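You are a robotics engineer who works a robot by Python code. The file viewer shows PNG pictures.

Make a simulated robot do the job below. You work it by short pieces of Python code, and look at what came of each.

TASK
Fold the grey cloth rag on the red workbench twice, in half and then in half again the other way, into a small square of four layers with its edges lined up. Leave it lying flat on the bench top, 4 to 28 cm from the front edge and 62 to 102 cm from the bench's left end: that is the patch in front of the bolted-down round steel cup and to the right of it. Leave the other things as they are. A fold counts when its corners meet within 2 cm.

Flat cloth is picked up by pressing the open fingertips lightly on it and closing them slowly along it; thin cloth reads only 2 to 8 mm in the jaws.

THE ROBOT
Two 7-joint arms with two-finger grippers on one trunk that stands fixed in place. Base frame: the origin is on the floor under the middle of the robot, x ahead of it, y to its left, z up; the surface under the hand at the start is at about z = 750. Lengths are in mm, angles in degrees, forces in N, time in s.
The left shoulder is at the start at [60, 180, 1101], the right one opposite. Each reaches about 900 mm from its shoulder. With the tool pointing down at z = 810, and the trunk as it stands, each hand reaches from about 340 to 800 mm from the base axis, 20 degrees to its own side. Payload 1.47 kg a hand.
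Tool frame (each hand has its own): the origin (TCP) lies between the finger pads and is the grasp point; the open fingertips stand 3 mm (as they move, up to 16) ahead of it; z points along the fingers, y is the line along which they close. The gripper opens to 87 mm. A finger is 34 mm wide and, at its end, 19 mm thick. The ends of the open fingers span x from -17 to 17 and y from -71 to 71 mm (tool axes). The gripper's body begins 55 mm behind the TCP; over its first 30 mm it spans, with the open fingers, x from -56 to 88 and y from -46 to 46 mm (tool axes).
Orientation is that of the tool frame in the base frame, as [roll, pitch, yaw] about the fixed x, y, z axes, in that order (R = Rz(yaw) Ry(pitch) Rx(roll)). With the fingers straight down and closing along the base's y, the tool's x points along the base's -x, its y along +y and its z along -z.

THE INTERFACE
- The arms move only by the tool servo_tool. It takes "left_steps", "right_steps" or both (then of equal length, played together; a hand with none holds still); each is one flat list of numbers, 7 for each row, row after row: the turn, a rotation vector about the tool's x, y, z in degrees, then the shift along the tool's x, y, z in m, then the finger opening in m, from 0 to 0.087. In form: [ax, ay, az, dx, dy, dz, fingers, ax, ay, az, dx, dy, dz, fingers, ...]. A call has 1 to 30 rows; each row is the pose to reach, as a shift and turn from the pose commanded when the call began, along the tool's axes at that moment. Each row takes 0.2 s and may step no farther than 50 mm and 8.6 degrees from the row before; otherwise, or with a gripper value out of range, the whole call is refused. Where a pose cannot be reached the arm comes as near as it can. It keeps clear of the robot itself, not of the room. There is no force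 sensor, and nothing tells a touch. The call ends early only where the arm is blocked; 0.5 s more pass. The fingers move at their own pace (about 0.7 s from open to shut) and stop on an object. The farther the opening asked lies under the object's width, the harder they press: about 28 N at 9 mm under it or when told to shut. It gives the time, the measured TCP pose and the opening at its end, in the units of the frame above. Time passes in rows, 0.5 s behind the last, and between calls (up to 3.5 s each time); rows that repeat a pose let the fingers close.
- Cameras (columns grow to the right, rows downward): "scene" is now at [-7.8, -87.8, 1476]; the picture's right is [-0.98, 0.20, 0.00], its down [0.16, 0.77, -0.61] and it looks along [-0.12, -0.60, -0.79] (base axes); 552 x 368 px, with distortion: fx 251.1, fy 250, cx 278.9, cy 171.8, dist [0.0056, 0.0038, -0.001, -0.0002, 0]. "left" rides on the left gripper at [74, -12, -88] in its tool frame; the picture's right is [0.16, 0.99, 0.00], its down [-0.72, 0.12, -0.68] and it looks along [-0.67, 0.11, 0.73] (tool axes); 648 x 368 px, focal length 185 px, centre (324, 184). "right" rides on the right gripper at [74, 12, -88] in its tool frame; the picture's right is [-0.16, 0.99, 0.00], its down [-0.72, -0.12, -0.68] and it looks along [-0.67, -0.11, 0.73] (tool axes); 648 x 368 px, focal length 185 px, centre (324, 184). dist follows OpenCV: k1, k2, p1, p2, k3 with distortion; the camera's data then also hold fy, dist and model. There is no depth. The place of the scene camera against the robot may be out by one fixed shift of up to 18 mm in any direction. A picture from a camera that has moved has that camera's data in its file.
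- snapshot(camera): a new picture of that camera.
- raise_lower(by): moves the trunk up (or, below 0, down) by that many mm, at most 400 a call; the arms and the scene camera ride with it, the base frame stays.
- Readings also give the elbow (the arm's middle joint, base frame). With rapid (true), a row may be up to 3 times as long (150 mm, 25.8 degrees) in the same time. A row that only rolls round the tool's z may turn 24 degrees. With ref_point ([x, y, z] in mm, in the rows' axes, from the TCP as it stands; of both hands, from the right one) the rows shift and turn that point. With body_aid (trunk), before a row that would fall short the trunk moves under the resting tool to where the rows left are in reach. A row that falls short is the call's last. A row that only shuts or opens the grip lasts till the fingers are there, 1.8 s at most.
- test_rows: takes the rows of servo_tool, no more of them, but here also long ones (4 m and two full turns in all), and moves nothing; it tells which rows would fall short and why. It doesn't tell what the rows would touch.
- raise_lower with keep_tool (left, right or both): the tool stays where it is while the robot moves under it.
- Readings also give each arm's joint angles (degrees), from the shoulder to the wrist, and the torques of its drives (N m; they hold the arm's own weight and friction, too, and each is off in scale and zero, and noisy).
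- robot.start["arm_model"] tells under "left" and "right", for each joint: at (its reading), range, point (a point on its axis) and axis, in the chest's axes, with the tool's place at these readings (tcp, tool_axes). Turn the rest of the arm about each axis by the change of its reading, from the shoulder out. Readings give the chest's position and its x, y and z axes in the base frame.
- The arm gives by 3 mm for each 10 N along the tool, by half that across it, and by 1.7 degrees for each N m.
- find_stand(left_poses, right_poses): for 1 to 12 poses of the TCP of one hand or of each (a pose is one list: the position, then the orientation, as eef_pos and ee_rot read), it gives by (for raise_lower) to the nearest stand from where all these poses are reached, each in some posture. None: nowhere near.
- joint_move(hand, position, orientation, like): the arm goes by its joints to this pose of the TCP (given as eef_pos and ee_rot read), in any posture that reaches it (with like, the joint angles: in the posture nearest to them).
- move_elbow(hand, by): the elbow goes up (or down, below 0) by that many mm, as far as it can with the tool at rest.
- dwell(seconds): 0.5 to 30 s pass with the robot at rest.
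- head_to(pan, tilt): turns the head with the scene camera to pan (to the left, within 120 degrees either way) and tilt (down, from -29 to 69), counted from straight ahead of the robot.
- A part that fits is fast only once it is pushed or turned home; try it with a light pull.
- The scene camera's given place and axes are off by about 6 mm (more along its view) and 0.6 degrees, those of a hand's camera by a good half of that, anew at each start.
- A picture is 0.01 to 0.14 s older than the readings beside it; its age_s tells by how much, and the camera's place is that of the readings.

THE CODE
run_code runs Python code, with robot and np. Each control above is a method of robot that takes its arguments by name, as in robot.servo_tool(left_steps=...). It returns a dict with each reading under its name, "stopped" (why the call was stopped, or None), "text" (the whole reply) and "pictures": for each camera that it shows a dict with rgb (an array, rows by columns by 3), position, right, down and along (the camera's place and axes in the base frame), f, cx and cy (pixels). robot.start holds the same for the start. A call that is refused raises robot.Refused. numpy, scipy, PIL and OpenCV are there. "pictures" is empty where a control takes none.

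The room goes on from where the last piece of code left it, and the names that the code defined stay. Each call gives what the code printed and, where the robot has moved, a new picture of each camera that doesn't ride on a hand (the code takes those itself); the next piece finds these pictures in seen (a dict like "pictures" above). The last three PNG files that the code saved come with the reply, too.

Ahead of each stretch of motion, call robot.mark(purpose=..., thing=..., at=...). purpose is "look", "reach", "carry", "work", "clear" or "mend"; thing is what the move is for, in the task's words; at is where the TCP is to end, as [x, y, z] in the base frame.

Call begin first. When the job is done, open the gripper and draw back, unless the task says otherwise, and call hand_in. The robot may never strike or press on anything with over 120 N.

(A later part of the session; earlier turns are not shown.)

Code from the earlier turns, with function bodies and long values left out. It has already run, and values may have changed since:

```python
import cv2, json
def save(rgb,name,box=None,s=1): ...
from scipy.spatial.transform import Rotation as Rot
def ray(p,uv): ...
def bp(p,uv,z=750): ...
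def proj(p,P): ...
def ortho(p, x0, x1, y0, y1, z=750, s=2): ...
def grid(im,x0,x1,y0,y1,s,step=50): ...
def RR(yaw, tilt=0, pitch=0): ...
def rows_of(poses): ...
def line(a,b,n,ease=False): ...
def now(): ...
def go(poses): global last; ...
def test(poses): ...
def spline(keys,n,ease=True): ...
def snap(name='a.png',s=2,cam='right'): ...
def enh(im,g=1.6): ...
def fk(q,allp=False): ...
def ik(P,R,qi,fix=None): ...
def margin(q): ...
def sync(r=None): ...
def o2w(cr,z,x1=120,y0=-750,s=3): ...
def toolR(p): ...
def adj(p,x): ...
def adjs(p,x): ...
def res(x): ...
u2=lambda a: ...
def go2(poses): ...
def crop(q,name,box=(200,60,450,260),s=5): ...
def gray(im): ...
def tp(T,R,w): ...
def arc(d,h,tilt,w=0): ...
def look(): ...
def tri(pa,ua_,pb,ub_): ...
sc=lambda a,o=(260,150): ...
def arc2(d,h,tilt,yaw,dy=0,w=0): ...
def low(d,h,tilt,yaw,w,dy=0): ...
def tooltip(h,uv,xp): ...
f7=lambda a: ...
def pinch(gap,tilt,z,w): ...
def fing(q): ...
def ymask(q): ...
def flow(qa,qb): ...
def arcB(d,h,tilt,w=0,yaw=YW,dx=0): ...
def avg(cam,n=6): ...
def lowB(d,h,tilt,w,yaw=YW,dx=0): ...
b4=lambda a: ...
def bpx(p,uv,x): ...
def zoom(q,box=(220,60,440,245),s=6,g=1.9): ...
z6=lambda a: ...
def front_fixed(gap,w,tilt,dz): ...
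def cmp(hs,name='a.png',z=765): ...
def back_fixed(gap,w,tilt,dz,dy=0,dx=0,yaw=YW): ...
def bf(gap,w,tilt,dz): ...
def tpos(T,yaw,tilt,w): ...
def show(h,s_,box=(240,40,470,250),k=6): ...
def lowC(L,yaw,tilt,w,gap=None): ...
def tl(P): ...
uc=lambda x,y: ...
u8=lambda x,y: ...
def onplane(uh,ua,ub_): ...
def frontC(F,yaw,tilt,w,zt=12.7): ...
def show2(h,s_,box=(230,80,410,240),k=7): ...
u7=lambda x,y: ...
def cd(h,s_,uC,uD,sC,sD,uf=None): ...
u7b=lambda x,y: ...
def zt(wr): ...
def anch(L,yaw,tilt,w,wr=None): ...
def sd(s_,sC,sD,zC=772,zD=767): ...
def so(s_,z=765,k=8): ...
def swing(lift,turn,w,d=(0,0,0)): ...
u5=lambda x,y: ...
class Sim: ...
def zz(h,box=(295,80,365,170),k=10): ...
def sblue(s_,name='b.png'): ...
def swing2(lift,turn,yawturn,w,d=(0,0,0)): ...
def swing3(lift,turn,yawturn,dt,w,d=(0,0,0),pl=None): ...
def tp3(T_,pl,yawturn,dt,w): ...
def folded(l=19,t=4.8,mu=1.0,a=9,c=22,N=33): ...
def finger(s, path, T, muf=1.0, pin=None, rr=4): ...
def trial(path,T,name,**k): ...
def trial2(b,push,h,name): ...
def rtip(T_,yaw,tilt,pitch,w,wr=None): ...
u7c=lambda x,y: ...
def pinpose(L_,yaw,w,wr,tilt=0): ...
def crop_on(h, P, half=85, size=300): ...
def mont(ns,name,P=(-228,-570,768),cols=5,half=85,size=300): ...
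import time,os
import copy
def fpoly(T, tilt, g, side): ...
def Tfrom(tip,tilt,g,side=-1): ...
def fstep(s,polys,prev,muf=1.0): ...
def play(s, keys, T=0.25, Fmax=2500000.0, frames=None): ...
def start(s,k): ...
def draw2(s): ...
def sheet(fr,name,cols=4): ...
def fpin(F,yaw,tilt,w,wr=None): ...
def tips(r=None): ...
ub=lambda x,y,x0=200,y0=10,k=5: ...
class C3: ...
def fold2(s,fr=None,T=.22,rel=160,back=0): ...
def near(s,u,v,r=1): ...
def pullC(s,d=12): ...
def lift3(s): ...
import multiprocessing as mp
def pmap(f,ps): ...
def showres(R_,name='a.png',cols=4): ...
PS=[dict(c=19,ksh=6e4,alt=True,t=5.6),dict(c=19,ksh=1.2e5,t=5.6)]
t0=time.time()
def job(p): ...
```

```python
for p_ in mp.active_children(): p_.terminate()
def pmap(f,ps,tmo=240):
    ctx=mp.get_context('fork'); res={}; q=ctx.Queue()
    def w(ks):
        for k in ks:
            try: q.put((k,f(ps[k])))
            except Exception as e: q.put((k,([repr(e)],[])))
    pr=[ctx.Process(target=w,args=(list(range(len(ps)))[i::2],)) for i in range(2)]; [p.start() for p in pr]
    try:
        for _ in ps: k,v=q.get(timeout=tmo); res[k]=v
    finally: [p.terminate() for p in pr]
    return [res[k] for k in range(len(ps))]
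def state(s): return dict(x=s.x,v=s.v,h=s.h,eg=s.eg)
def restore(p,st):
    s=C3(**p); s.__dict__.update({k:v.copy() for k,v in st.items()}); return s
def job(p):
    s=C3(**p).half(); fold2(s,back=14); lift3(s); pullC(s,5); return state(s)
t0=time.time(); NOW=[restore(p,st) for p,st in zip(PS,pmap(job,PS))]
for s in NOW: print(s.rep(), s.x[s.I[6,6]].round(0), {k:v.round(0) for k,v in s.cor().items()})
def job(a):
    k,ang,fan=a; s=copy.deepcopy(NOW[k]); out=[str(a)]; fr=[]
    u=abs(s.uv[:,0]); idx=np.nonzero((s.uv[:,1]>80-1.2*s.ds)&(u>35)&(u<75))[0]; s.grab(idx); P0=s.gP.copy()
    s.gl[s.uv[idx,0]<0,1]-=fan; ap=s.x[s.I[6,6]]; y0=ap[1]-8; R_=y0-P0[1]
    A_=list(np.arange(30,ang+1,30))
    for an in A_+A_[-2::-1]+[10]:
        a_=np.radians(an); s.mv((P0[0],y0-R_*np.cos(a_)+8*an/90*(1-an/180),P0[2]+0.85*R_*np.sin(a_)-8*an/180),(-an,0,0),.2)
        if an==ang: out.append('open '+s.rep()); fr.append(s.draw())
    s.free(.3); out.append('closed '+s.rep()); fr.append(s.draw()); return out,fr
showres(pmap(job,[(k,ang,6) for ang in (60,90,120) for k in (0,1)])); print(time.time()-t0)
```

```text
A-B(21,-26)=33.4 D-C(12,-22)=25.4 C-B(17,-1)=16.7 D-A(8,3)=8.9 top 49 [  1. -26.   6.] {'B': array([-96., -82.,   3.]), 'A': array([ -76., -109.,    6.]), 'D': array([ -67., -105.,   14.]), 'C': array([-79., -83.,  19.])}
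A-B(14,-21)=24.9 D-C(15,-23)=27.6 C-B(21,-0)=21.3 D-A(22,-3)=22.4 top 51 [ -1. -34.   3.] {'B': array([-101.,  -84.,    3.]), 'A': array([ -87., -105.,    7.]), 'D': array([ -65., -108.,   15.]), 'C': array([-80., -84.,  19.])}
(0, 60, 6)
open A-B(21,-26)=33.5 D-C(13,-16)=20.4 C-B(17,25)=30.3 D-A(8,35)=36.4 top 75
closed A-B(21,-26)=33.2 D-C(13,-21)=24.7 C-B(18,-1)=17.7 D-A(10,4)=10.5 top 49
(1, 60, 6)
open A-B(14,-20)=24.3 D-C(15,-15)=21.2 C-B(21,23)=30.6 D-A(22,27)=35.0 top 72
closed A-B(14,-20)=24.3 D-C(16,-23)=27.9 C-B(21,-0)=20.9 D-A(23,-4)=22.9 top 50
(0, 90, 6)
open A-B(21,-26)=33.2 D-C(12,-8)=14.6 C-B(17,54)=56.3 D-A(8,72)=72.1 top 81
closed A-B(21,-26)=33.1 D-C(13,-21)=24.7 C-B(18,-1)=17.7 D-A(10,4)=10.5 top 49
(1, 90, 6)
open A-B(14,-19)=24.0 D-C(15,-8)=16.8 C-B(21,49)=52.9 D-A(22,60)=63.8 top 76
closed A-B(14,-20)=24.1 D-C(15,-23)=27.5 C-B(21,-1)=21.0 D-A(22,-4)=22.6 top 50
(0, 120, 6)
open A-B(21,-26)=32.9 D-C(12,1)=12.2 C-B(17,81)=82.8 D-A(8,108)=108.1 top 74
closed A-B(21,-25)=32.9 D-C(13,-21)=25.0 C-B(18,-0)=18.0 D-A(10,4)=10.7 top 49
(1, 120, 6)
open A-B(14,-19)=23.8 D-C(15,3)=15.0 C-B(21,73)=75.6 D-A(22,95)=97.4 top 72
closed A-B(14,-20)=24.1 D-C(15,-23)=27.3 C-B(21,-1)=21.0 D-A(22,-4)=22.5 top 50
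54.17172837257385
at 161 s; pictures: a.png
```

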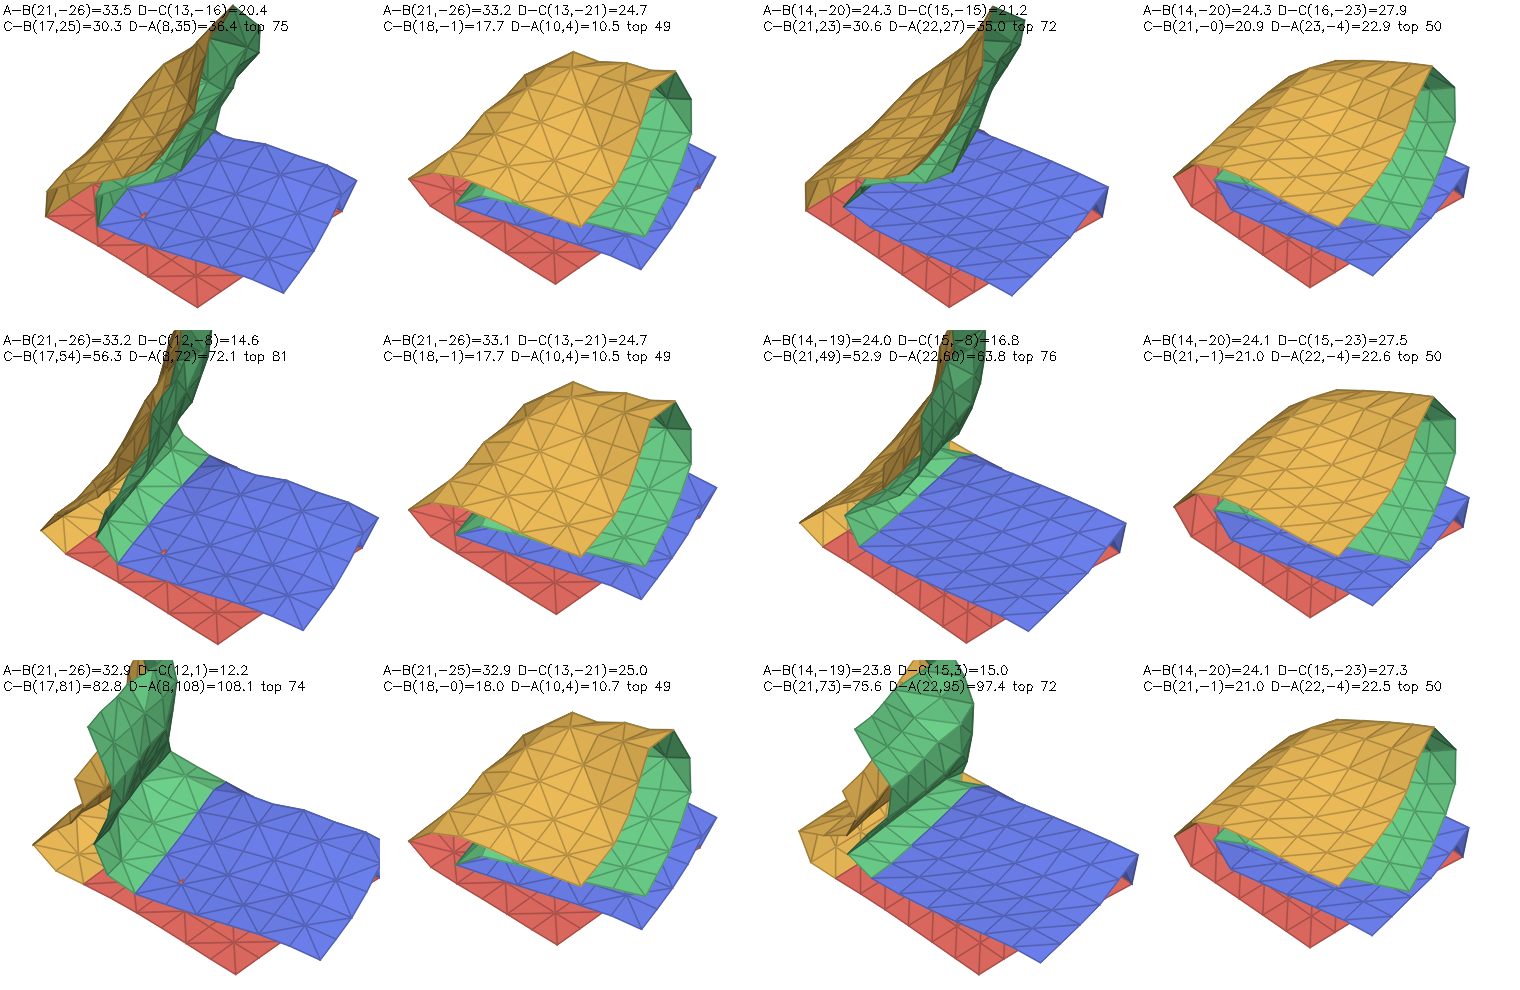

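```python
def dragB(s,d,alsoC=0):
    iA=np.r_[near(s,80,-80,1),near(s,80,80,1)]; hold=[(iA,s.x[iA].copy())]; c=s.cor(); t=(c['A']-c['B'])*[1,1,0]; t/=np.linalg.norm(t)
    idx=near(s,-80,-80,1)
    if alsoC: idx=np.r_[idx,near(s,-80,80,1)]
    s.grab(idx); s.mv(s.gP+t*d,(0,0,0),.4,hold); s.run(.1); a=s.rep(); im=s.draw(); s.free(.3); return a,im
def job(a):
    k,tg,first=a; s=copy.deepcopy(NOW[k]); out=[str(a)]; fr=[]; c=s.cor()
    if first: pullC(s,first); out.append('pullC first '+s.rep())
    d=np.linalg.norm((c['A']-c['B'])[:2])-tg
    r,im=dragB(s,d); out+=['drag '+r,'rel '+s.rep()]; fr+=[im,s.draw()]
    pullC(s,14); out.append('pullC '+s.rep()); fr.append(s.draw()); return out,fr
t0=time.time(); showres(pmap(job,[(k,tg,f) for tg,f in ((15,0),(15,22)) for k in (0,1)]),cols=3); print(time.time()-t0)
```

```text
(0, 15, 0)
drag A-B(10,-12)=15.7 D-C(12,-22)=25.0 C-B(6,13)=14.0 D-A(8,3)=8.8 top 47
rel A-B(12,-17)=21.0 D-C(13,-22)=25.7 C-B(7,9)=11.5 D-A(8,4)=8.9 top 47
pullC A-B(12,-17)=20.8 D-C(7,-15)=16.8 C-B(13,2)=13.0 D-A(8,4)=9.0 top 47
(1, 15, 0)
drag A-B(9,-13)=15.6 D-C(15,-23)=27.4 C-B(16,7)=17.4 D-A(22,-3)=22.4 top 50
rel A-B(10,-16)=18.6 D-C(15,-23)=27.6 C-B(17,5)=17.7 D-A(22,-2)=22.4 top 50
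pullC A-B(10,-16)=18.5 D-C(10,-16)=18.8 C-B(22,-2)=22.2 D-A(22,-2)=22.2 top 50
(0, 15, 22)
pullC first A-B(20,-26)=33.2 D-C(8,-16)=17.9 C-B(20,-7)=21.5 D-A(8,3)=8.9 top 46
drag A-B(10,-12)=15.7 D-C(9,-16)=17.8 C-B(9,7)=11.2 D-A(8,3)=8.9 top 45
rel A-B(12,-17)=20.4 D-C(9,-16)=18.6 C-B(10,3)=10.8 D-A(8,4)=8.7 top 45
pullC A-B(12,-17)=20.8 D-C(7,-14)=15.3 C-B(13,1)=12.7 D-A(8,4)=8.8 top 46
(1, 15, 22)
pullC first A-B(14,-20)=24.6 D-C(9,-17)=19.1 C-B(26,-7)=26.8 D-A(22,-3)=21.9 top 51
drag A-B(9,-13)=15.6 D-C(10,-16)=18.9 C-B(21,0)=20.7 D-A(22,-3)=21.9 top 50
rel A-B(10,-16)=18.6 D-C(10,-16)=19.1 C-B(22,-2)=21.6 D-A(22,-2)=21.7 top 50
pullC A-B(10,-16)=18.6 D-C(10,-17)=19.3 C-B(21,-1)=21.3 D-A(21,-2)=21.4 top 50
27.827399492263794
at 161 s; pictures: a.png
```

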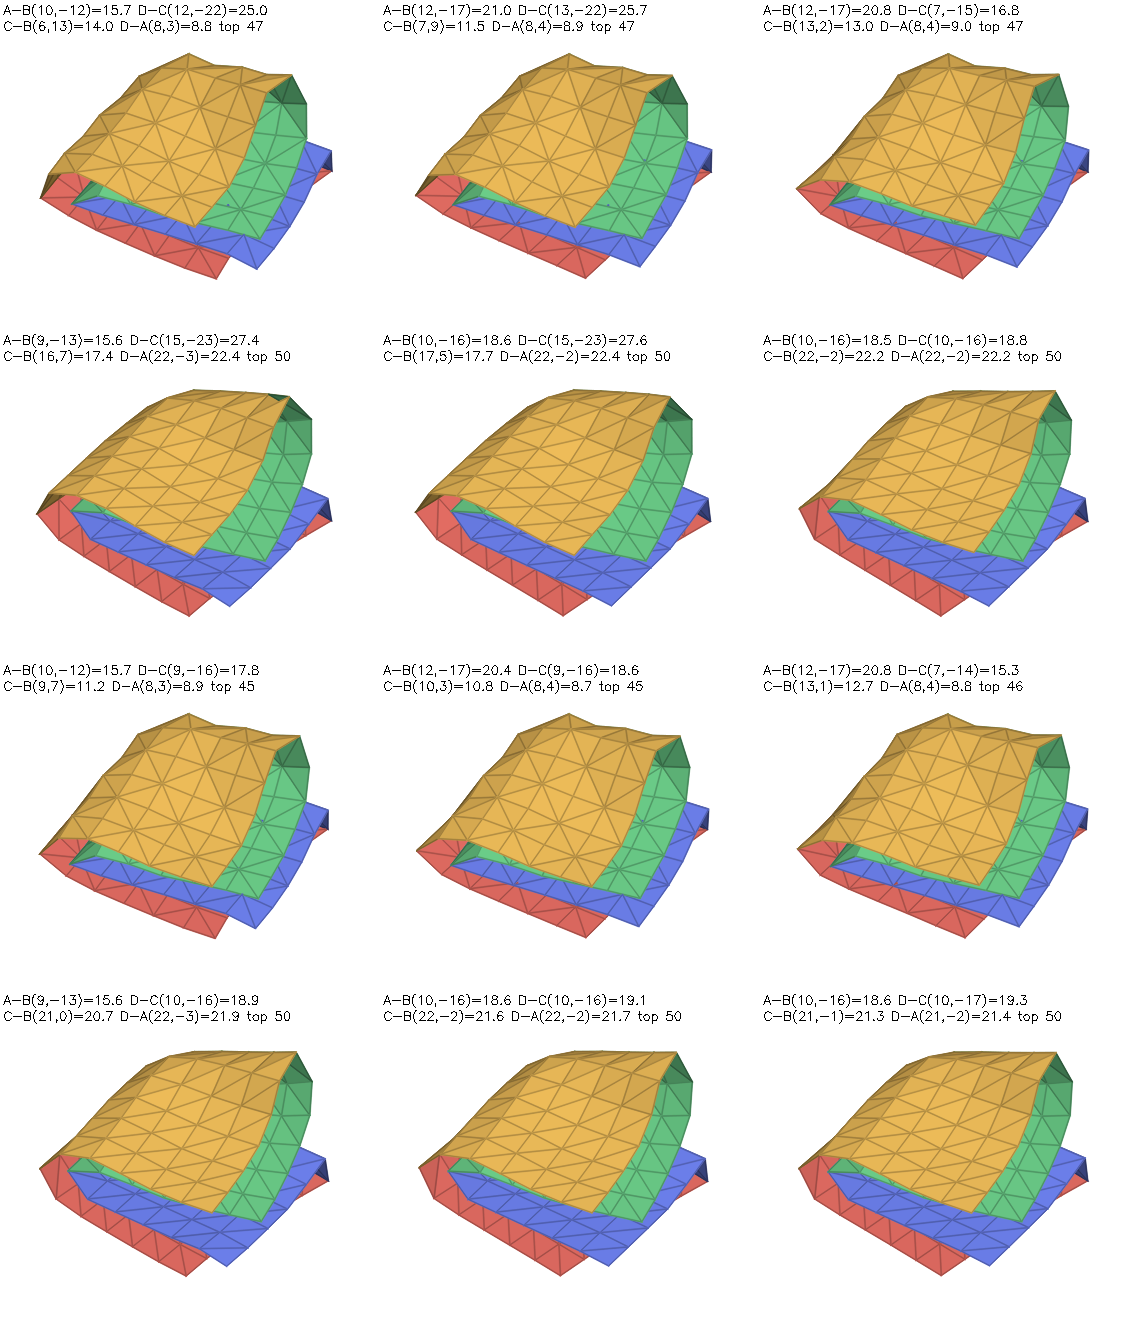

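```python
POLY3=np.array([[2.5,12.2],[11,12.2],[16.5,5.0],[16.5,-45],[2.5,-45]])
def fp2(g):
    ph=np.arcsin(np.clip((g/2-13)/66,-1,1))+np.arctan2(13,64.7); q=POLY3-np.array([13,-50]); c,s_=np.cos(ph),np.sin(ph)
    return np.c_[13+q[:,0]*c+q[:,1]*s_,-50-q[:,0]*s_+q[:,1]*c],ph
def gpose(k,g,side):
    # k=(x,y,z,yaw,tilt,gap,pitch): anchor = lowest pad-side tip point of finger `side` (+1 back, -1 front)
    M_=RR(k[3],k[4],k[6]).as_matrix(); P,_=fp2(g); return np.array(k[:3])+[0,0,2.5]-M_@np.array([0,side*(P[0,0]-2.5),P[0,1]]),M_
def fing(s,T,M_,g,prev,muf=1.0):
    P=s.S@s.x; Q=(P-T)@M_; poly,ph=fp2(g); E=np.roll(poly,-1,0)-poly; F=np.zeros_like(P); Fn=[]; V=None
    for k,side in enumerate((1,-1)):
        q=np.c_[side*Q[:,1],Q[:,2]]; i=np.nonzero((abs(Q[:,0])<21)&(q[:,0]>poly[:,0].min()-6)&(q[:,0]<poly[:,0].max()+6)&(q[:,1]<poly[:,1].max()+6))[0]; hf=np.zeros_like(P); fn=0
        if len(i):
            d=q[i,None]-poly[None]; p=np.clip((d*E).sum(2)/(E*E).sum(1),0,1); r=d-p[...,None]*E; D=np.hypot(r[...,0],r[...,1]); j=D.argmin(1); r=r[np.arange(len(i)),j]
            ins=((E[:,0]*d[...,1]-E[:,1]*d[...,0])<0).all(1); r[ins]=0
            r3=np.c_[np.sign(Q[i,0])*np.maximum(abs(Q[i,0])-14.5,0),side*r[:,0],r[:,1]]; dd=np.linalg.norm(r3,axis=1)+1e-9; nn=(r3/dd[:,None])@M_.T
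            Nf=np.maximum(3e5*(2.5+s.t/2-dd),0)
            T0,M0,ph0=prev; dp=ph0-ph; w=q[i]-[13,-50]; q0=np.c_[13+w[:,0]*np.cos(dp)+w[:,1]*np.sin(dp),-50-w[:,0]*np.sin(dp)+w[:,1]*np.cos(dp)]
            df=P[i]-(T0+np.c_[Q[i,0],side*q0[:,0],q0[:,1]]@M0.T)
            if V is None: V=s.S@s.v
            h=s.hf[k][i]+V[i]*s.dt-df; h-=(h*nn).sum(1)[:,None]*nn; h*=np.minimum(1,muf*Nf/3e5/(np.linalg.norm(h,axis=1)+1e-12))[:,None]; hf[i]=h
            F[i]+=Nf[:,None]*nn-3e5*h; fn=max(0,-side*((Nf[:,None]*nn).sum(0)@M_[:,1]))
        s.hf[k]=hf; Fn.append(fn)
    s.ext=s.St@F; s.step(); return min(Fn),ph
def gstart(s,k,side):
    s.gk=np.array(list(k)+[0]*(7-len(k)),float); s.side=side; s.g_=k[5]; s.Fg=0; s.hf=[np.zeros((s.np,3))]*2; T,M_=gpose(s.gk,s.g_,side); s.prev=(T,M_,fp2(s.g_)[1])
def gplay(s,keys,T=.2,Fmax=2.5e6,muf=1.0):
    for k in keys:
        k=np.array(list(k)+[0]*(7-len(k)),float); n=int(T/s.dt); k0=s.gk
        for i in range(n):
            q=k0+(k-k0)*(i+1)/n
            s.g_=max(q[5],s.g_-0.06*np.clip(1-s.Fg/Fmax,-.2,1)) if q[5]<s.g_ else q[5]
            if i%1==0: Tt,M_=gpose(q,s.g_,s.side)
            f,ph=fing(s,Tt,M_,s.g_,s.prev,muf); s.Fg=.9*s.Fg+.1*f; s.prev=(Tt,M_,ph)
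        s.gk=k
def gend(s): s.ext=None; s.prev=None; s.run(.2)
def drawg(s,az=-150,el=40,k=2.6):
    cen=s.x.mean(0); im=s.draw(az,el,k,cen)
    if getattr(s,'prev',None) is not None:
        a,e=np.radians(az),np.radians(el); d=np.array([np.cos(a)*np.cos(e),np.sin(a)*np.cos(e),np.sin(e)]); r=np.cross([0,0,1],d); r/=np.linalg.norm(r); up=np.cross(d,r); T,M_,_=s.prev; P,_=fp2(s.g_)
        for side in (1,-1):
            pts=[(T+np.c_[np.full(5,xx),side*P[:,0],P[:,1]]@M_.T-cen) for xx in (-14.5,14.5)]; pp=[np.c_[190+k*p@r,165-k*p@up].astype(np.int32) for p in pts]
            cv2.polylines(im,pp,True,(40,40,40),1,cv2.LINE_AA)
            for j in range(3): cv2.line(im,tuple(map(int,pp[0][j])),tuple(map(int,pp[1][j])),(40,40,40),1,cv2.LINE_AA)
    return im
# fit the model to the measured corners and move it into the base frame (z from the bench top)
REAL=dict(B=(-283.4,-599),A=(-263,-629.3),D=(-265.6,-627.2),C=(-269.6,-604.9))
def job(p):
    s=C3(**p).half(); fold2(s,back=14); lift3(s); c=s.cor(); ap=s.x[s.I[6,6]]
    a=np.array([c['B'][:2],c['A'][:2],ap[:2]]); b=np.array([REAL['B'],REAL['A'],(-184,-554)]); a0,b0=a.mean(0),b.mean(0); a_,b_=a-a0,b-b0
    th=np.arctan2((a_[:,0]*b_[:,1]-a_[:,1]*b_[:,0]).sum(),(a_*b_).sum()); Rz=np.array([[np.cos(th),-np.sin(th)],[np.sin(th),np.cos(th)]])
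    s.x[:,:2]=(s.x[:,:2]-a0)@Rz.T+b0; s.h*=0; s.eg*=0; s.v*=0; s.it=0
    idx=[s.I[0,0],s.I[-1,0],s.I[-1,-1],s.I[0,-1]]; p0=s.x[idx].copy(); p1=p0.copy(); p1[:,:2]=[REAL[k] for k in 'BADC']; p1[:,:2]+=(p1-p0)[:,:2]*0.3
    for f in np.linspace(0,1,20):
        tg=p0+(p1-p0)*f; s.cl=[(np.array(idx),tg)]; s.run(.02)
    s.free(.3); return state(s)
PS=[dict(c=19,ksh=6e4,alt=True,t=5.6),dict(c=19,ksh=8e4,t=5.6)]
t0=time.time(); NOW=[restore(p,st) for p,st in zip(PS,pmap(job,PS))]
for s in NOW: print(s.rep(), s.x[s.I[6,6]].round(0), {k:v.round(0) for k,v in s.cor().items()})
def job(k):
    s=copy.deepcopy(NOW[k]); out=[str(k)]; fr=[drawg(s)]
    gstart(s,(-260,-621.5,30,-8,6,83),1); gplay(s,[(-260,-621.5,9.5,-8,6,83)]); fr.append(drawg(s)); gplay(s,[(-260,-621.5,9.5,-8,6,70)]); fr.append(drawg(s))
    gplay(s,[(-260,-621.5,9.5,-8,30,70),(-260,-625,30,-8,33,70)],.25); gend(s); fr.append(drawg(s)); out.append(s.rep()); return out,fr
showres(pmap(job,[0,1])); print(time.time()-t0)
```

```text
A-B(18,-28)=33.5 D-C(9,-24)=25.5 C-B(13,-1)=13.0 D-A(4,3)=5.1 top 48 [-182. -553.    8.] {'B': array([-283., -601.,    3.]), 'A': array([-266., -629.,    6.]), 'D': array([-262., -626.,   14.]), 'C': array([-271., -602.,   19.])}
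A-B(13,-26)=29.1 D-C(11,-24)=26.5 C-B(11,-1)=11.3 D-A(9,1)=9.4 top 47 [-183. -556.    3.] {'B': array([-284., -601.,    3.]), 'A': array([-271., -627.,    6.]), 'D': array([-261., -626.,   14.]), 'C': array([-273., -602.,   19.])}
0
A-B(17,-28)=33.1 D-C(8,-22)=24.0 C-B(13,-3)=13.0 D-A(4,3)=4.9 top 46
1
A-B(13,-26)=28.7 D-C(9,-21)=22.4 C-B(13,-4)=13.4 D-A(9,1)=9.0 top 46
38.760045766830444
at 161 s; pictures: a.png
```

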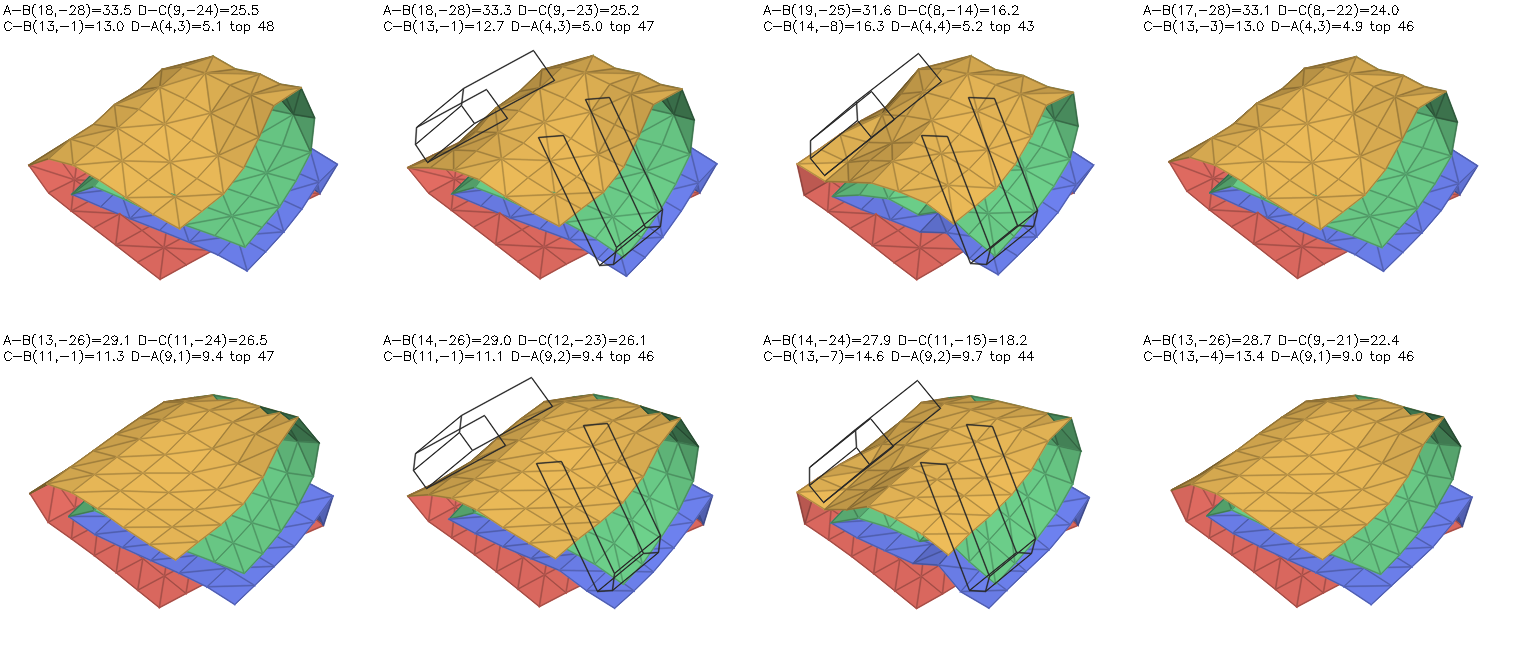

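```python
def actB(s,inner,yaw,g0,g1,zb=9.6,zf=4.3,fr=None):
    ex=np.array([np.cos(np.radians(yaw)),np.sin(np.radians(yaw))]); c=np.array(inner)-17*ex; tl=lambda g:np.degrees(np.arcsin((zf-zb)/(g+5)))
    gstart(s,(*c,zb+22,yaw,tl(g0),g0),1); gplay(s,[(*c,zb,yaw,tl(g0),g0)],.15)
    if fr is not None: fr.append(drawg(s,-160,60))
    gplay(s,[(*c,zb,yaw,tl(g),g) for g in np.linspace(g0,g1,4)[1:]],.1)
    if fr is not None: fr.append(drawg(s,-160,60))
    gplay(s,[(*c,zb+4,yaw,tl(g1),g1),(*(c-8*ex),zb+12,yaw,tl(g1),g1+6),(*(c-25*ex),zb+25,yaw,tl(g1),g1+10)],.1); gend(s)
    if fr is not None: fr.append(drawg(s,-160,60))
def job(a):
    k,inner,yaw,g0,g1=a; s=copy.deepcopy(NOW[k]); fr=[]; actB(s,inner,yaw,g0,g1,fr=fr); return [str(a)+' '+s.rep()],fr
t0=time.time(); showres(pmap(job,[(k,)+v for v in [((-257,-620.5),30,33,9),((-255,-621),28,40,15)] for k in (0,1)]),cols=3); print(time.time()-t0)
```

```text
(0, (-257, -620.5), 30, 33, 9) A-B(18,-23)=29.3 D-C(11,-23)=25.6 C-B(10,4)=11.3 D-A(3,4)=5.4 top 47
(1, (-257, -620.5), 30, 33, 9) A-B(17,-22)=27.8 D-C(12,-20)=23.3 C-B(11,2)=11.3 D-A(7,4)=7.8 top 47
(0, (-255, -621), 28, 40, 15) A-B(19,-26)=32.3 D-C(10,-22)=24.4 C-B(13,-0)=13.2 D-A(4,4)=5.3 top 47
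(1, (-255, -621), 28, 40, 15) A-B(14,-22)=26.6 D-C(12,-21)=23.7 C-B(10,2)=10.4 D-A(8,4)=8.6 top 47
20.974174976348877
at 161 s; pictures: a.png
```

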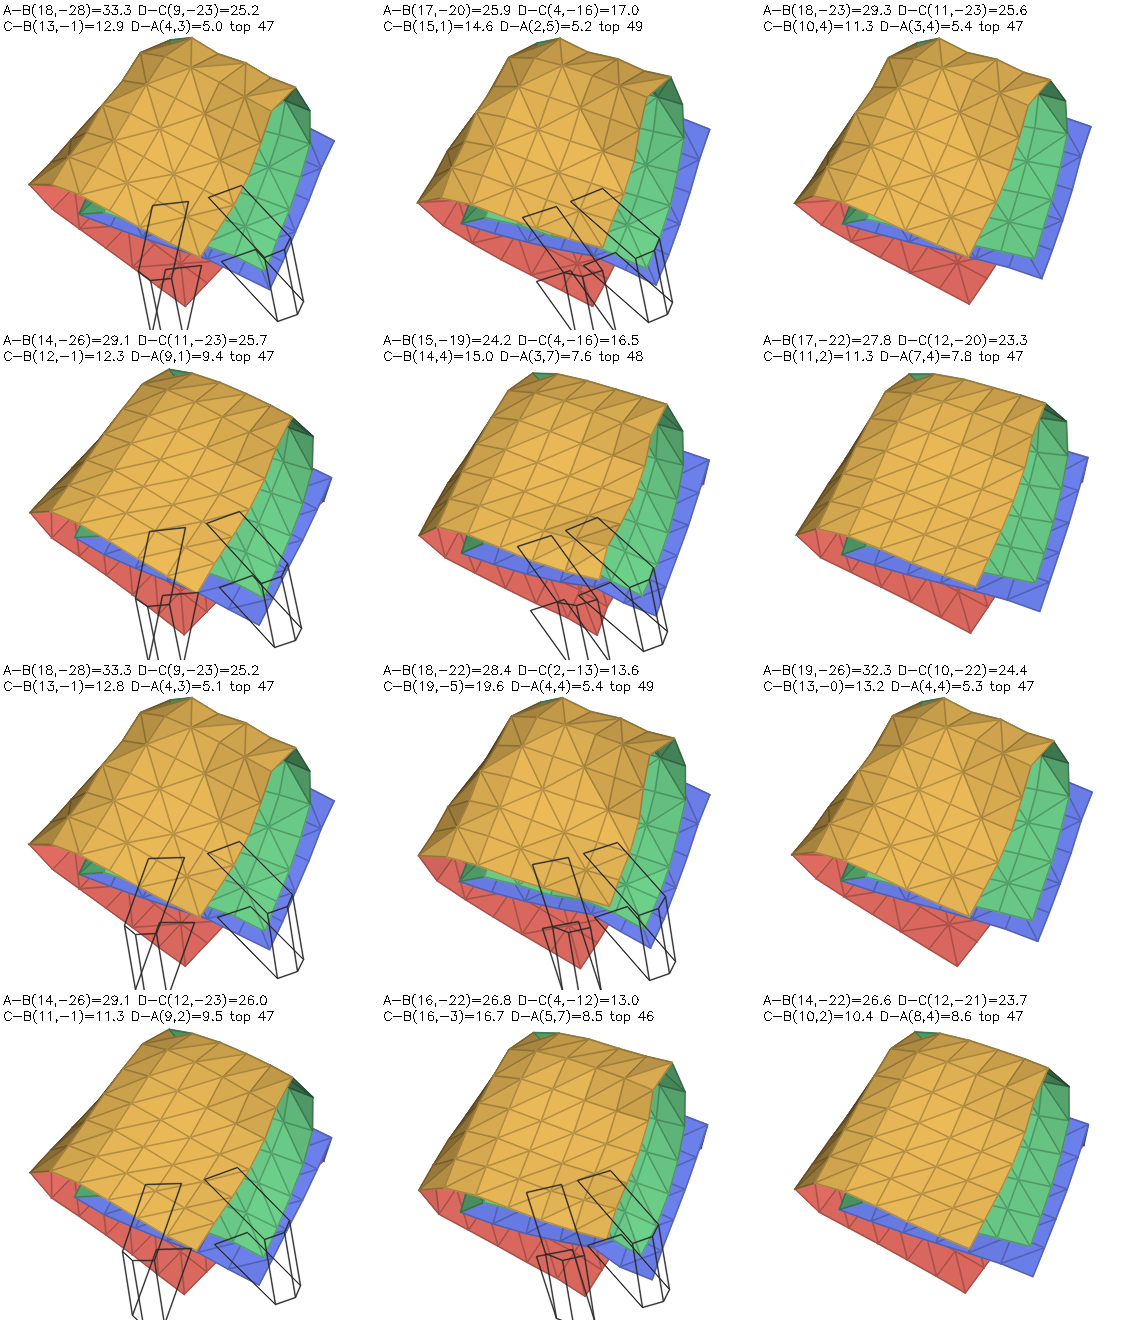

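```python
_gp=gplay
def gplay(s,keys,T=.2,Fmax=2.5e6,muf=1.5): _gp(s,keys,T,Fmax,muf)
def job(a):
    k,inner,yaw,g0,g1=a; s=copy.deepcopy(NOW[k]); fr=[]; actB(s,inner,yaw,g0,g1,zb=6.5,zf=2.0,fr=fr); return [str(a)+' '+s.rep()+str({k:v.round(0) for k,v in s.cor().items()})],fr
t0=time.time(); showres(pmap(job,[(k,)+v for v in [((-257,-620.5),30,33,9),((-255,-621),28,40,15)] for k in (0,1)]),cols=3); print(time.time()-t0)
```

```text
(0, (-257, -620.5), 30, 33, 9) A-B(16,-24)=29.2 D-C(12,-29)=31.3 C-B(6,9)=10.4 D-A(2,4)=4.5 top 47{'B': array([-281., -610.,    3.]), 'A': array([-265., -634.,    7.]), 'D': array([-263., -630.,   14.]), 'C': array([-275., -601.,   19.])}
(1, (-257, -620.5), 30, 33, 9) A-B(14,-18)=22.9 D-C(15,-20)=25.3 C-B(6,7)=9.3 D-A(7,5)=8.7 top 46{'B': array([-268., -622.,    3.]), 'A': array([-254., -641.,    6.]), 'D': array([-247., -636.,   14.]), 'C': array([-262., -616.,   19.])}
(0, (-255, -621), 28, 40, 15) A-B(15,-22)=27.0 D-C(12,-25)=28.0 C-B(8,6)=10.0 D-A(4,3)=5.4 top 46{'B': array([-281., -613.,    3.]), 'A': array([-266., -635.,    7.]), 'D': array([-262., -632.,   14.]), 'C': array([-274., -607.,   19.])}
(1, (-255, -621), 28, 40, 15) A-B(12,-20)=22.9 D-C(14,-22)=26.0 C-B(7,6)=9.0 D-A(8,3)=9.1 top 46{'B': array([-275., -618.,    3.]), 'A': array([-263., -638.,    6.]), 'D': array([-255., -634.,   14.]), 'C': array([-269., -612.,   19.])}
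20.60490918159485
at 161 s; pictures: a.png
```

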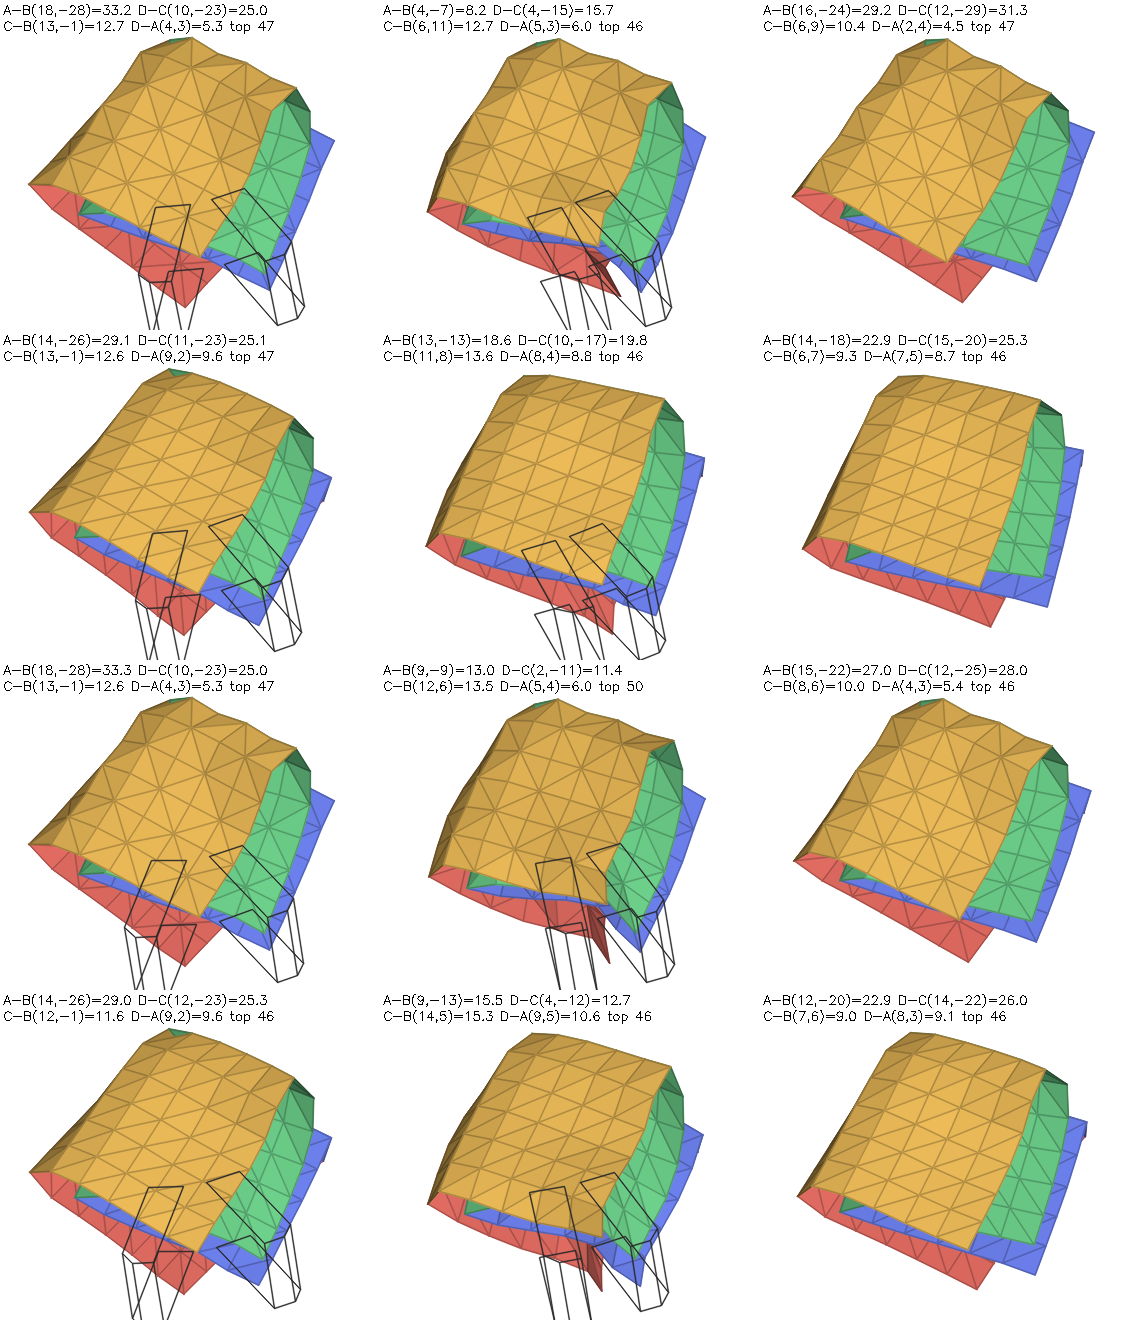

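```python
def peel(s,kind,h,ang=90,fan=5,fwd=0,fr=None,out=None):
    u=abs(s.uv[:,0]); v=s.uv[:,1]
    idx=np.nonzero((v>80-1.2*s.ds)&(u>20)&(u<60))[0] if kind=='edge' else np.nonzero((v>38)&(v<70)&(u<15))[0]
    s.grab(idx); P0=s.gP.copy()
    if kind=='edge': s.gl[s.uv[idx,0]<0,1]-=fan
    ap=s.x[s.I[6,6]]; ax=np.array([np.cos(np.radians(-10)),np.sin(np.radians(-10)),0]); O=np.array([ap[0],ap[1]-6,10])
    pos=lambda an:O+Rot.from_rotvec(-np.radians(an)*ax).apply(P0-O)
    A_=list(np.linspace(0,ang-20,4)[1:])
    for an in A_: s.mv(pos(an),-an*ax,.15)
    top=pos(A_[-1])+[0,fwd,h]
    s.mv(top,-(ang-20)*ax,.12+h/150); s.run(.1)
    if out is not None: out.append(' up '+s.rep()); fr.append(s.draw())
    s.mv(pos(A_[-1]),-A_[-1]*ax,.12+h/150)
    if out is not None: out.append(' dn '+s.rep())
    for an in A_[-2::-1]+[0]: s.mv(pos(an),-an*ax,.15)
    s.free(.25)
def job(a):
    k,kind,h=a; s=copy.deepcopy(NOW[k]); out=[str(a)]; fr=[]; peel(s,kind,h,fr=fr,out=out); out.append(' closed '+s.rep()); fr.append(s.draw()); pullC(s,14); out.append(' pullC '+s.rep()); return out,fr
t0=time.time(); showres(pmap(job,[(0,kind,h) for h in (20,40,60,85) for kind in ('edge','tube')])); print(time.time()-t0)
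```

```text
(0, 'edge', 20)
 up A-B(18,-28)=33.3 D-C(10,-12)=15.2 C-B(21,38)=43.3 D-A(13,54)=55.9 top 107
 dn A-B(18,-28)=33.6 D-C(10,-16)=18.6 C-B(21,39)=44.6 D-A(13,52)=53.5 top 85
 closed A-B(18,-28)=33.1 D-C(9,-21)=23.5 C-B(14,-3)=13.9 D-A(5,3)=6.3 top 47
 pullC A-B(18,-28)=33.1 D-C(6,-17)=18.4 C-B(17,-7)=18.5 D-A(5,3)=6.4 top 46
(0, 'tube', 20)
 up A-B(16,-29)=33.7 D-C(9,-67)=67.6 C-B(21,82)=84.4 D-A(14,44)=46.4 top 101
 dn A-B(17,-29)=33.6 D-C(8,-60)=60.7 C-B(21,80)=82.9 D-A(12,49)=50.8 top 81
 closed A-B(16,-29)=33.2 D-C(13,-35)=37.9 C-B(9,9)=12.6 D-A(7,3)=7.0 top 48
 pullC A-B(16,-29)=33.1 D-C(10,-26)=27.2 C-B(13,-1)=12.8 D-A(7,3)=7.1 top 47
(0, 'edge', 40)
 up A-B(16,-31)=35.2 D-C(10,-13)=16.2 C-B(20,36)=40.9 D-A(14,55)=56.3 top 127
 dn A-B(17,-32)=36.2 D-C(10,-16)=18.8 C-B(20,40)=44.1 D-A(13,56)=57.0 top 85
 closed A-B(16,-32)=35.8 D-C(11,-23)=25.5 C-B(11,-4)=12.0 D-A(5,4)=6.9 top 46
 pullC A-B(16,-32)=35.7 D-C(5,-15)=16.4 C-B(16,-12)=20.2 D-A(5,4)=6.9 top 46
(0, 'tube', 40)
 up A-B(16,-30)=34.2 D-C(13,-80)=81.2 C-B(15,78)=79.7 D-A(12,29)=31.2 top 121
 dn A-B(17,-31)=34.9 D-C(9,-48)=48.4 C-B(13,75)=75.7 D-A(5,58)=57.8 top 84
 closed A-B(15,-30)=34.1 D-C(12,-34)=36.7 C-B(1,8)=8.3 D-A(-2,4)=4.3 top 46
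 pullC A-B(15,-30)=34.0 D-C(7,-22)=23.4 C-B(7,-4)=8.0 D-A(-1,4)=4.4 top 45
(0, 'edge', 60)
 up A-B(12,-44)=45.0 D-C(10,-11)=14.7 C-B(11,21)=23.9 D-A(9,54)=54.7 top 147
 dn A-B(24,-45)=50.5 D-C(9,-21)=22.3 C-B(12,33)=34.9 D-A(-3,57)=56.8 top 86
 closed A-B(24,-44)=50.1 D-C(9,-22)=23.5 C-B(5,-15)=15.3 D-A(-10,8)=12.6 top 42
 pullC A-B(24,-44)=50.0 D-C(4,-13)=13.9 C-B(11,-23)=25.1 D-A(-10,8)=12.4 top 40
(0, 'tube', 60)
 up A-B(6,-37)=37.1 D-C(19,-87)=89.4 C-B(-6,65)=65.5 D-A(7,14)=16.2 top 141
 dn A-B(14,-33)=35.7 D-C(11,-63)=63.7 C-B(-8,62)=62.6 D-A(-12,32)=34.2 top 80
 closed A-B(14,-33)=36.0 D-C(16,-36)=39.4 C-B(-17,4)=17.2 D-A(-15,1)=15.3 top 42
 pullC A-B(14,-33)=35.9 D-C(11,-24)=25.9 C-B(-12,-9)=14.5 D-A(-15,1)=15.3 top 42
(0, 'edge', 85)
 up A-B(7,-27)=27.8 D-C(10,-14)=17.0 C-B(-2,3)=3.3 D-A(1,16)=16.0 top 169
 dn A-B(17,-44)=47.4 D-C(10,-13)=16.7 C-B(-4,3)=5.3 D-A(-11,34)=35.8 top 87
 closed A-B(8,-46)=47.2 D-C(12,-31)=33.4 C-B(-7,-38)=38.4 D-A(-3,-22)=22.6 top 37
 pullC A-B(8,-46)=47.2 D-C(2,-22)=22.1 C-B(3,-47)=47.1 D-A(-3,-22)=22.6 top 36
(0, 'tube', 85)
 up A-B(9,-41)=42.3 D-C(23,-79)=82.3 C-B(-32,41)=52.1 D-A(-18,3)=18.7 top 166
 dn A-B(26,-51)=57.1 D-C(22,-61)=64.4 C-B(-36,28)=46.0 D-A(-40,19)=44.3 top 81
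 closed A-B(24,-52)=56.9 D-C(23,-54)=58.4 C-B(-39,-16)=42.2 D-A(-40,-19)=43.9 top 38
 pullC A-B(24,-52)=56.8 D-C(16,-40)=42.8 C-B(-32,-30)=44.3 D-A(-40,-18)=43.9 top 37
61.89516758918762
at 161 s; pictures: a.png
```

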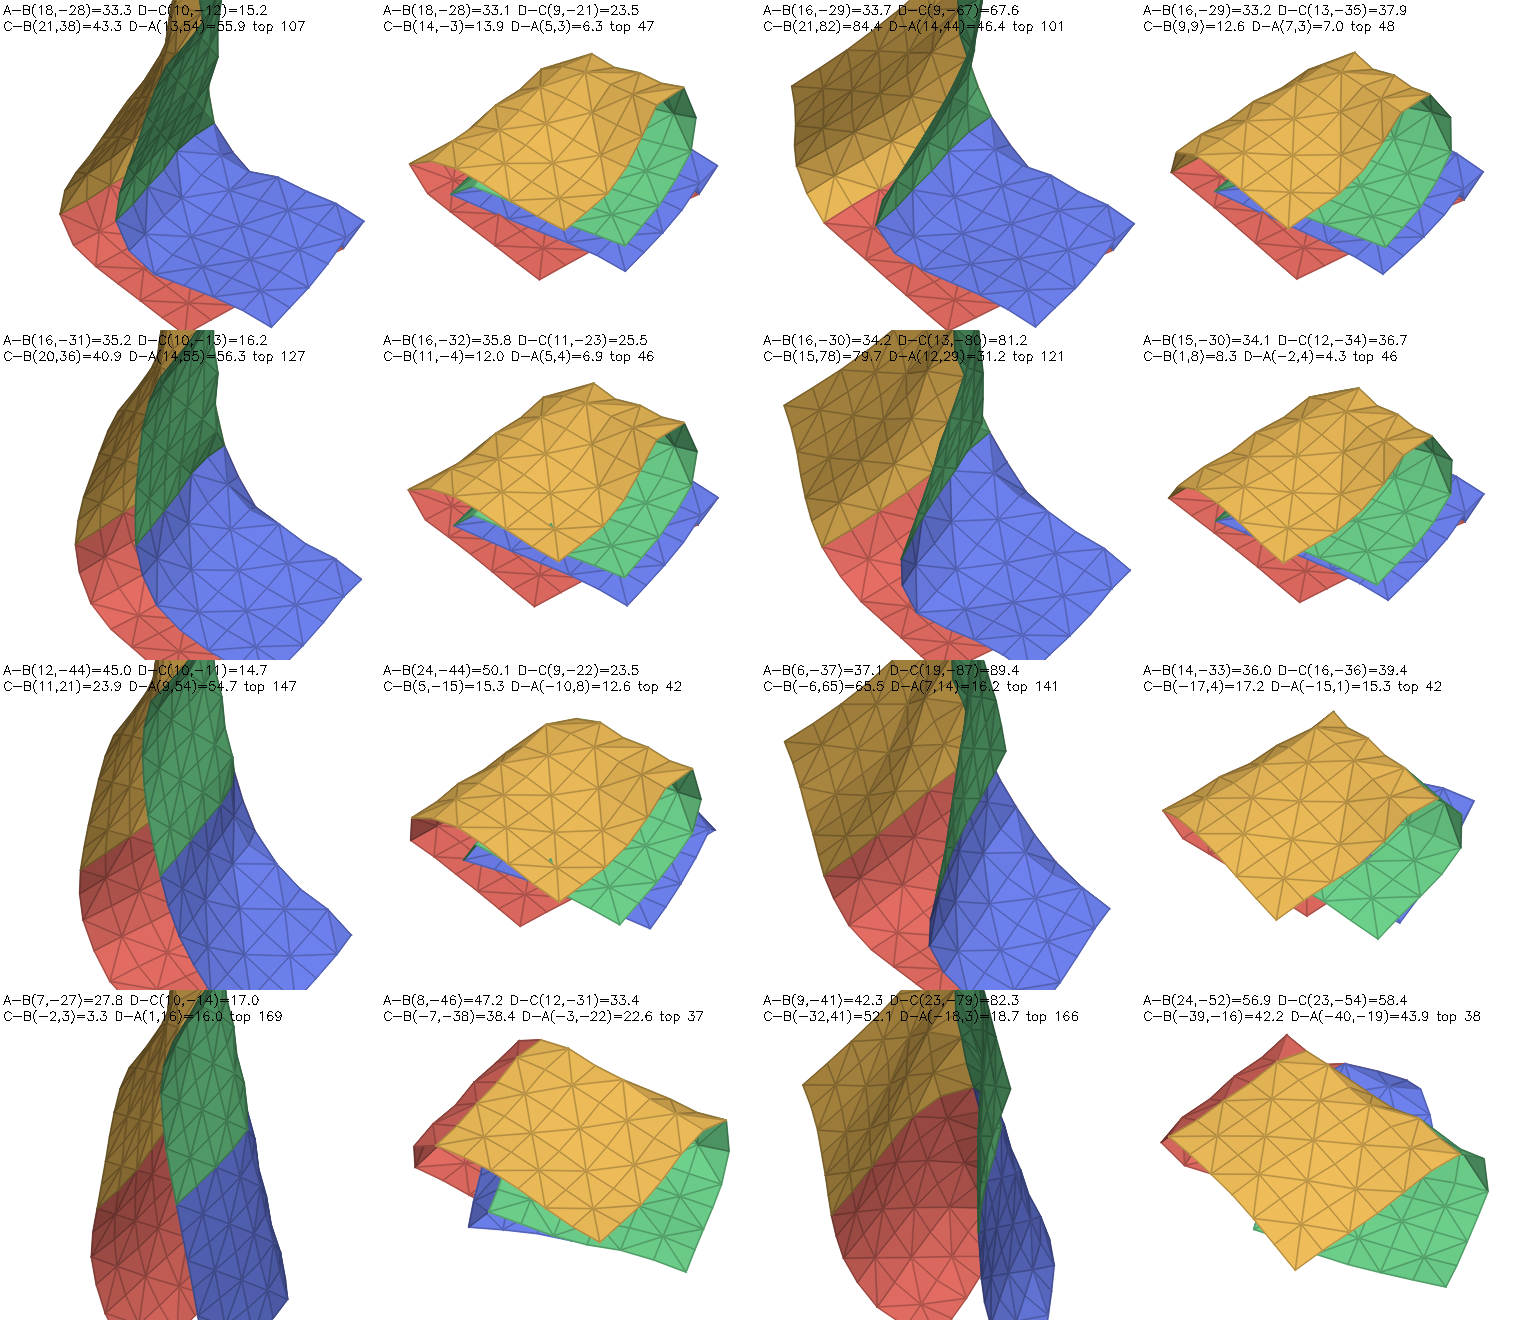

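```python
def actB2(s,inner,yaw,g0,g1,zf=2.0,zb=1.0,fr=None,out=None,rel='pin'):
    ex=np.array([np.cos(np.radians(yaw)),np.sin(np.radians(yaw))]); c=np.array(inner)-17*ex; tl=lambda g:np.degrees(np.arcsin((zf-zb)/(g+5)))
    gstart(s,(*c,zf+22,yaw,tl(g0),g0),-1); gplay(s,[(*c,zf,yaw,tl(g0),g0)],.12)
    if fr is not None: fr.append(drawg(s,-160,50))
    gplay(s,[(*c,zf,yaw,tl(g),g) for g in np.linspace(g0,g1,4)[1:]],.12)
    if fr is not None: fr.append(drawg(s,-160,50))
    gplay(s,[(*c,zf,yaw,tl(g1),g1+18)],.15)
    gplay(s,[(*c,zf+5,yaw,tl(g1),g1+18),(*(c-20*ex),zf+25,yaw,tl(g1),g1+18)],.08); gend(s)
    if fr is not None: fr.append(drawg(s,-160,50))
def job(a):
    k,inner,yaw,g0,g1=a; s=copy.deepcopy(NOW[k]); fr=[]; actB2(s,inner,yaw,g0,g1,fr=fr); return [str(a)+' '+s.rep()],fr
t0=time.time(); showres(pmap(job,[(k,)+v for v in [((-274,-591),25,48,20),((-273,-589),38,56,26)] for k in (0,1)]),cols=3); print(time.time()-t0)
```

```text
(0, (-274, -591), 25, 48, 20) A-B(12,-20)=23.8 D-C(7,-24)=24.7 C-B(10,5)=11.4 D-A(5,2)=5.8 top 46
(1, (-274, -591), 25, 48, 20) A-B(7,-16)=17.0 D-C(8,-22)=23.6 C-B(10,6)=11.4 D-A(11,-1)=11.4 top 47
(0, (-273, -589), 38, 56, 26) A-B(10,-19)=21.3 D-C(8,-24)=25.0 C-B(9,6)=11.1 D-A(8,2)=7.9 top 46
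(1, (-273, -589), 38, 56, 26) A-B(5,-18)=18.5 D-C(8,-22)=23.3 C-B(9,4)=10.2 D-A(12,-0)=12.2 top 46
23.404534101486206
at 161 s; pictures: a.png
```

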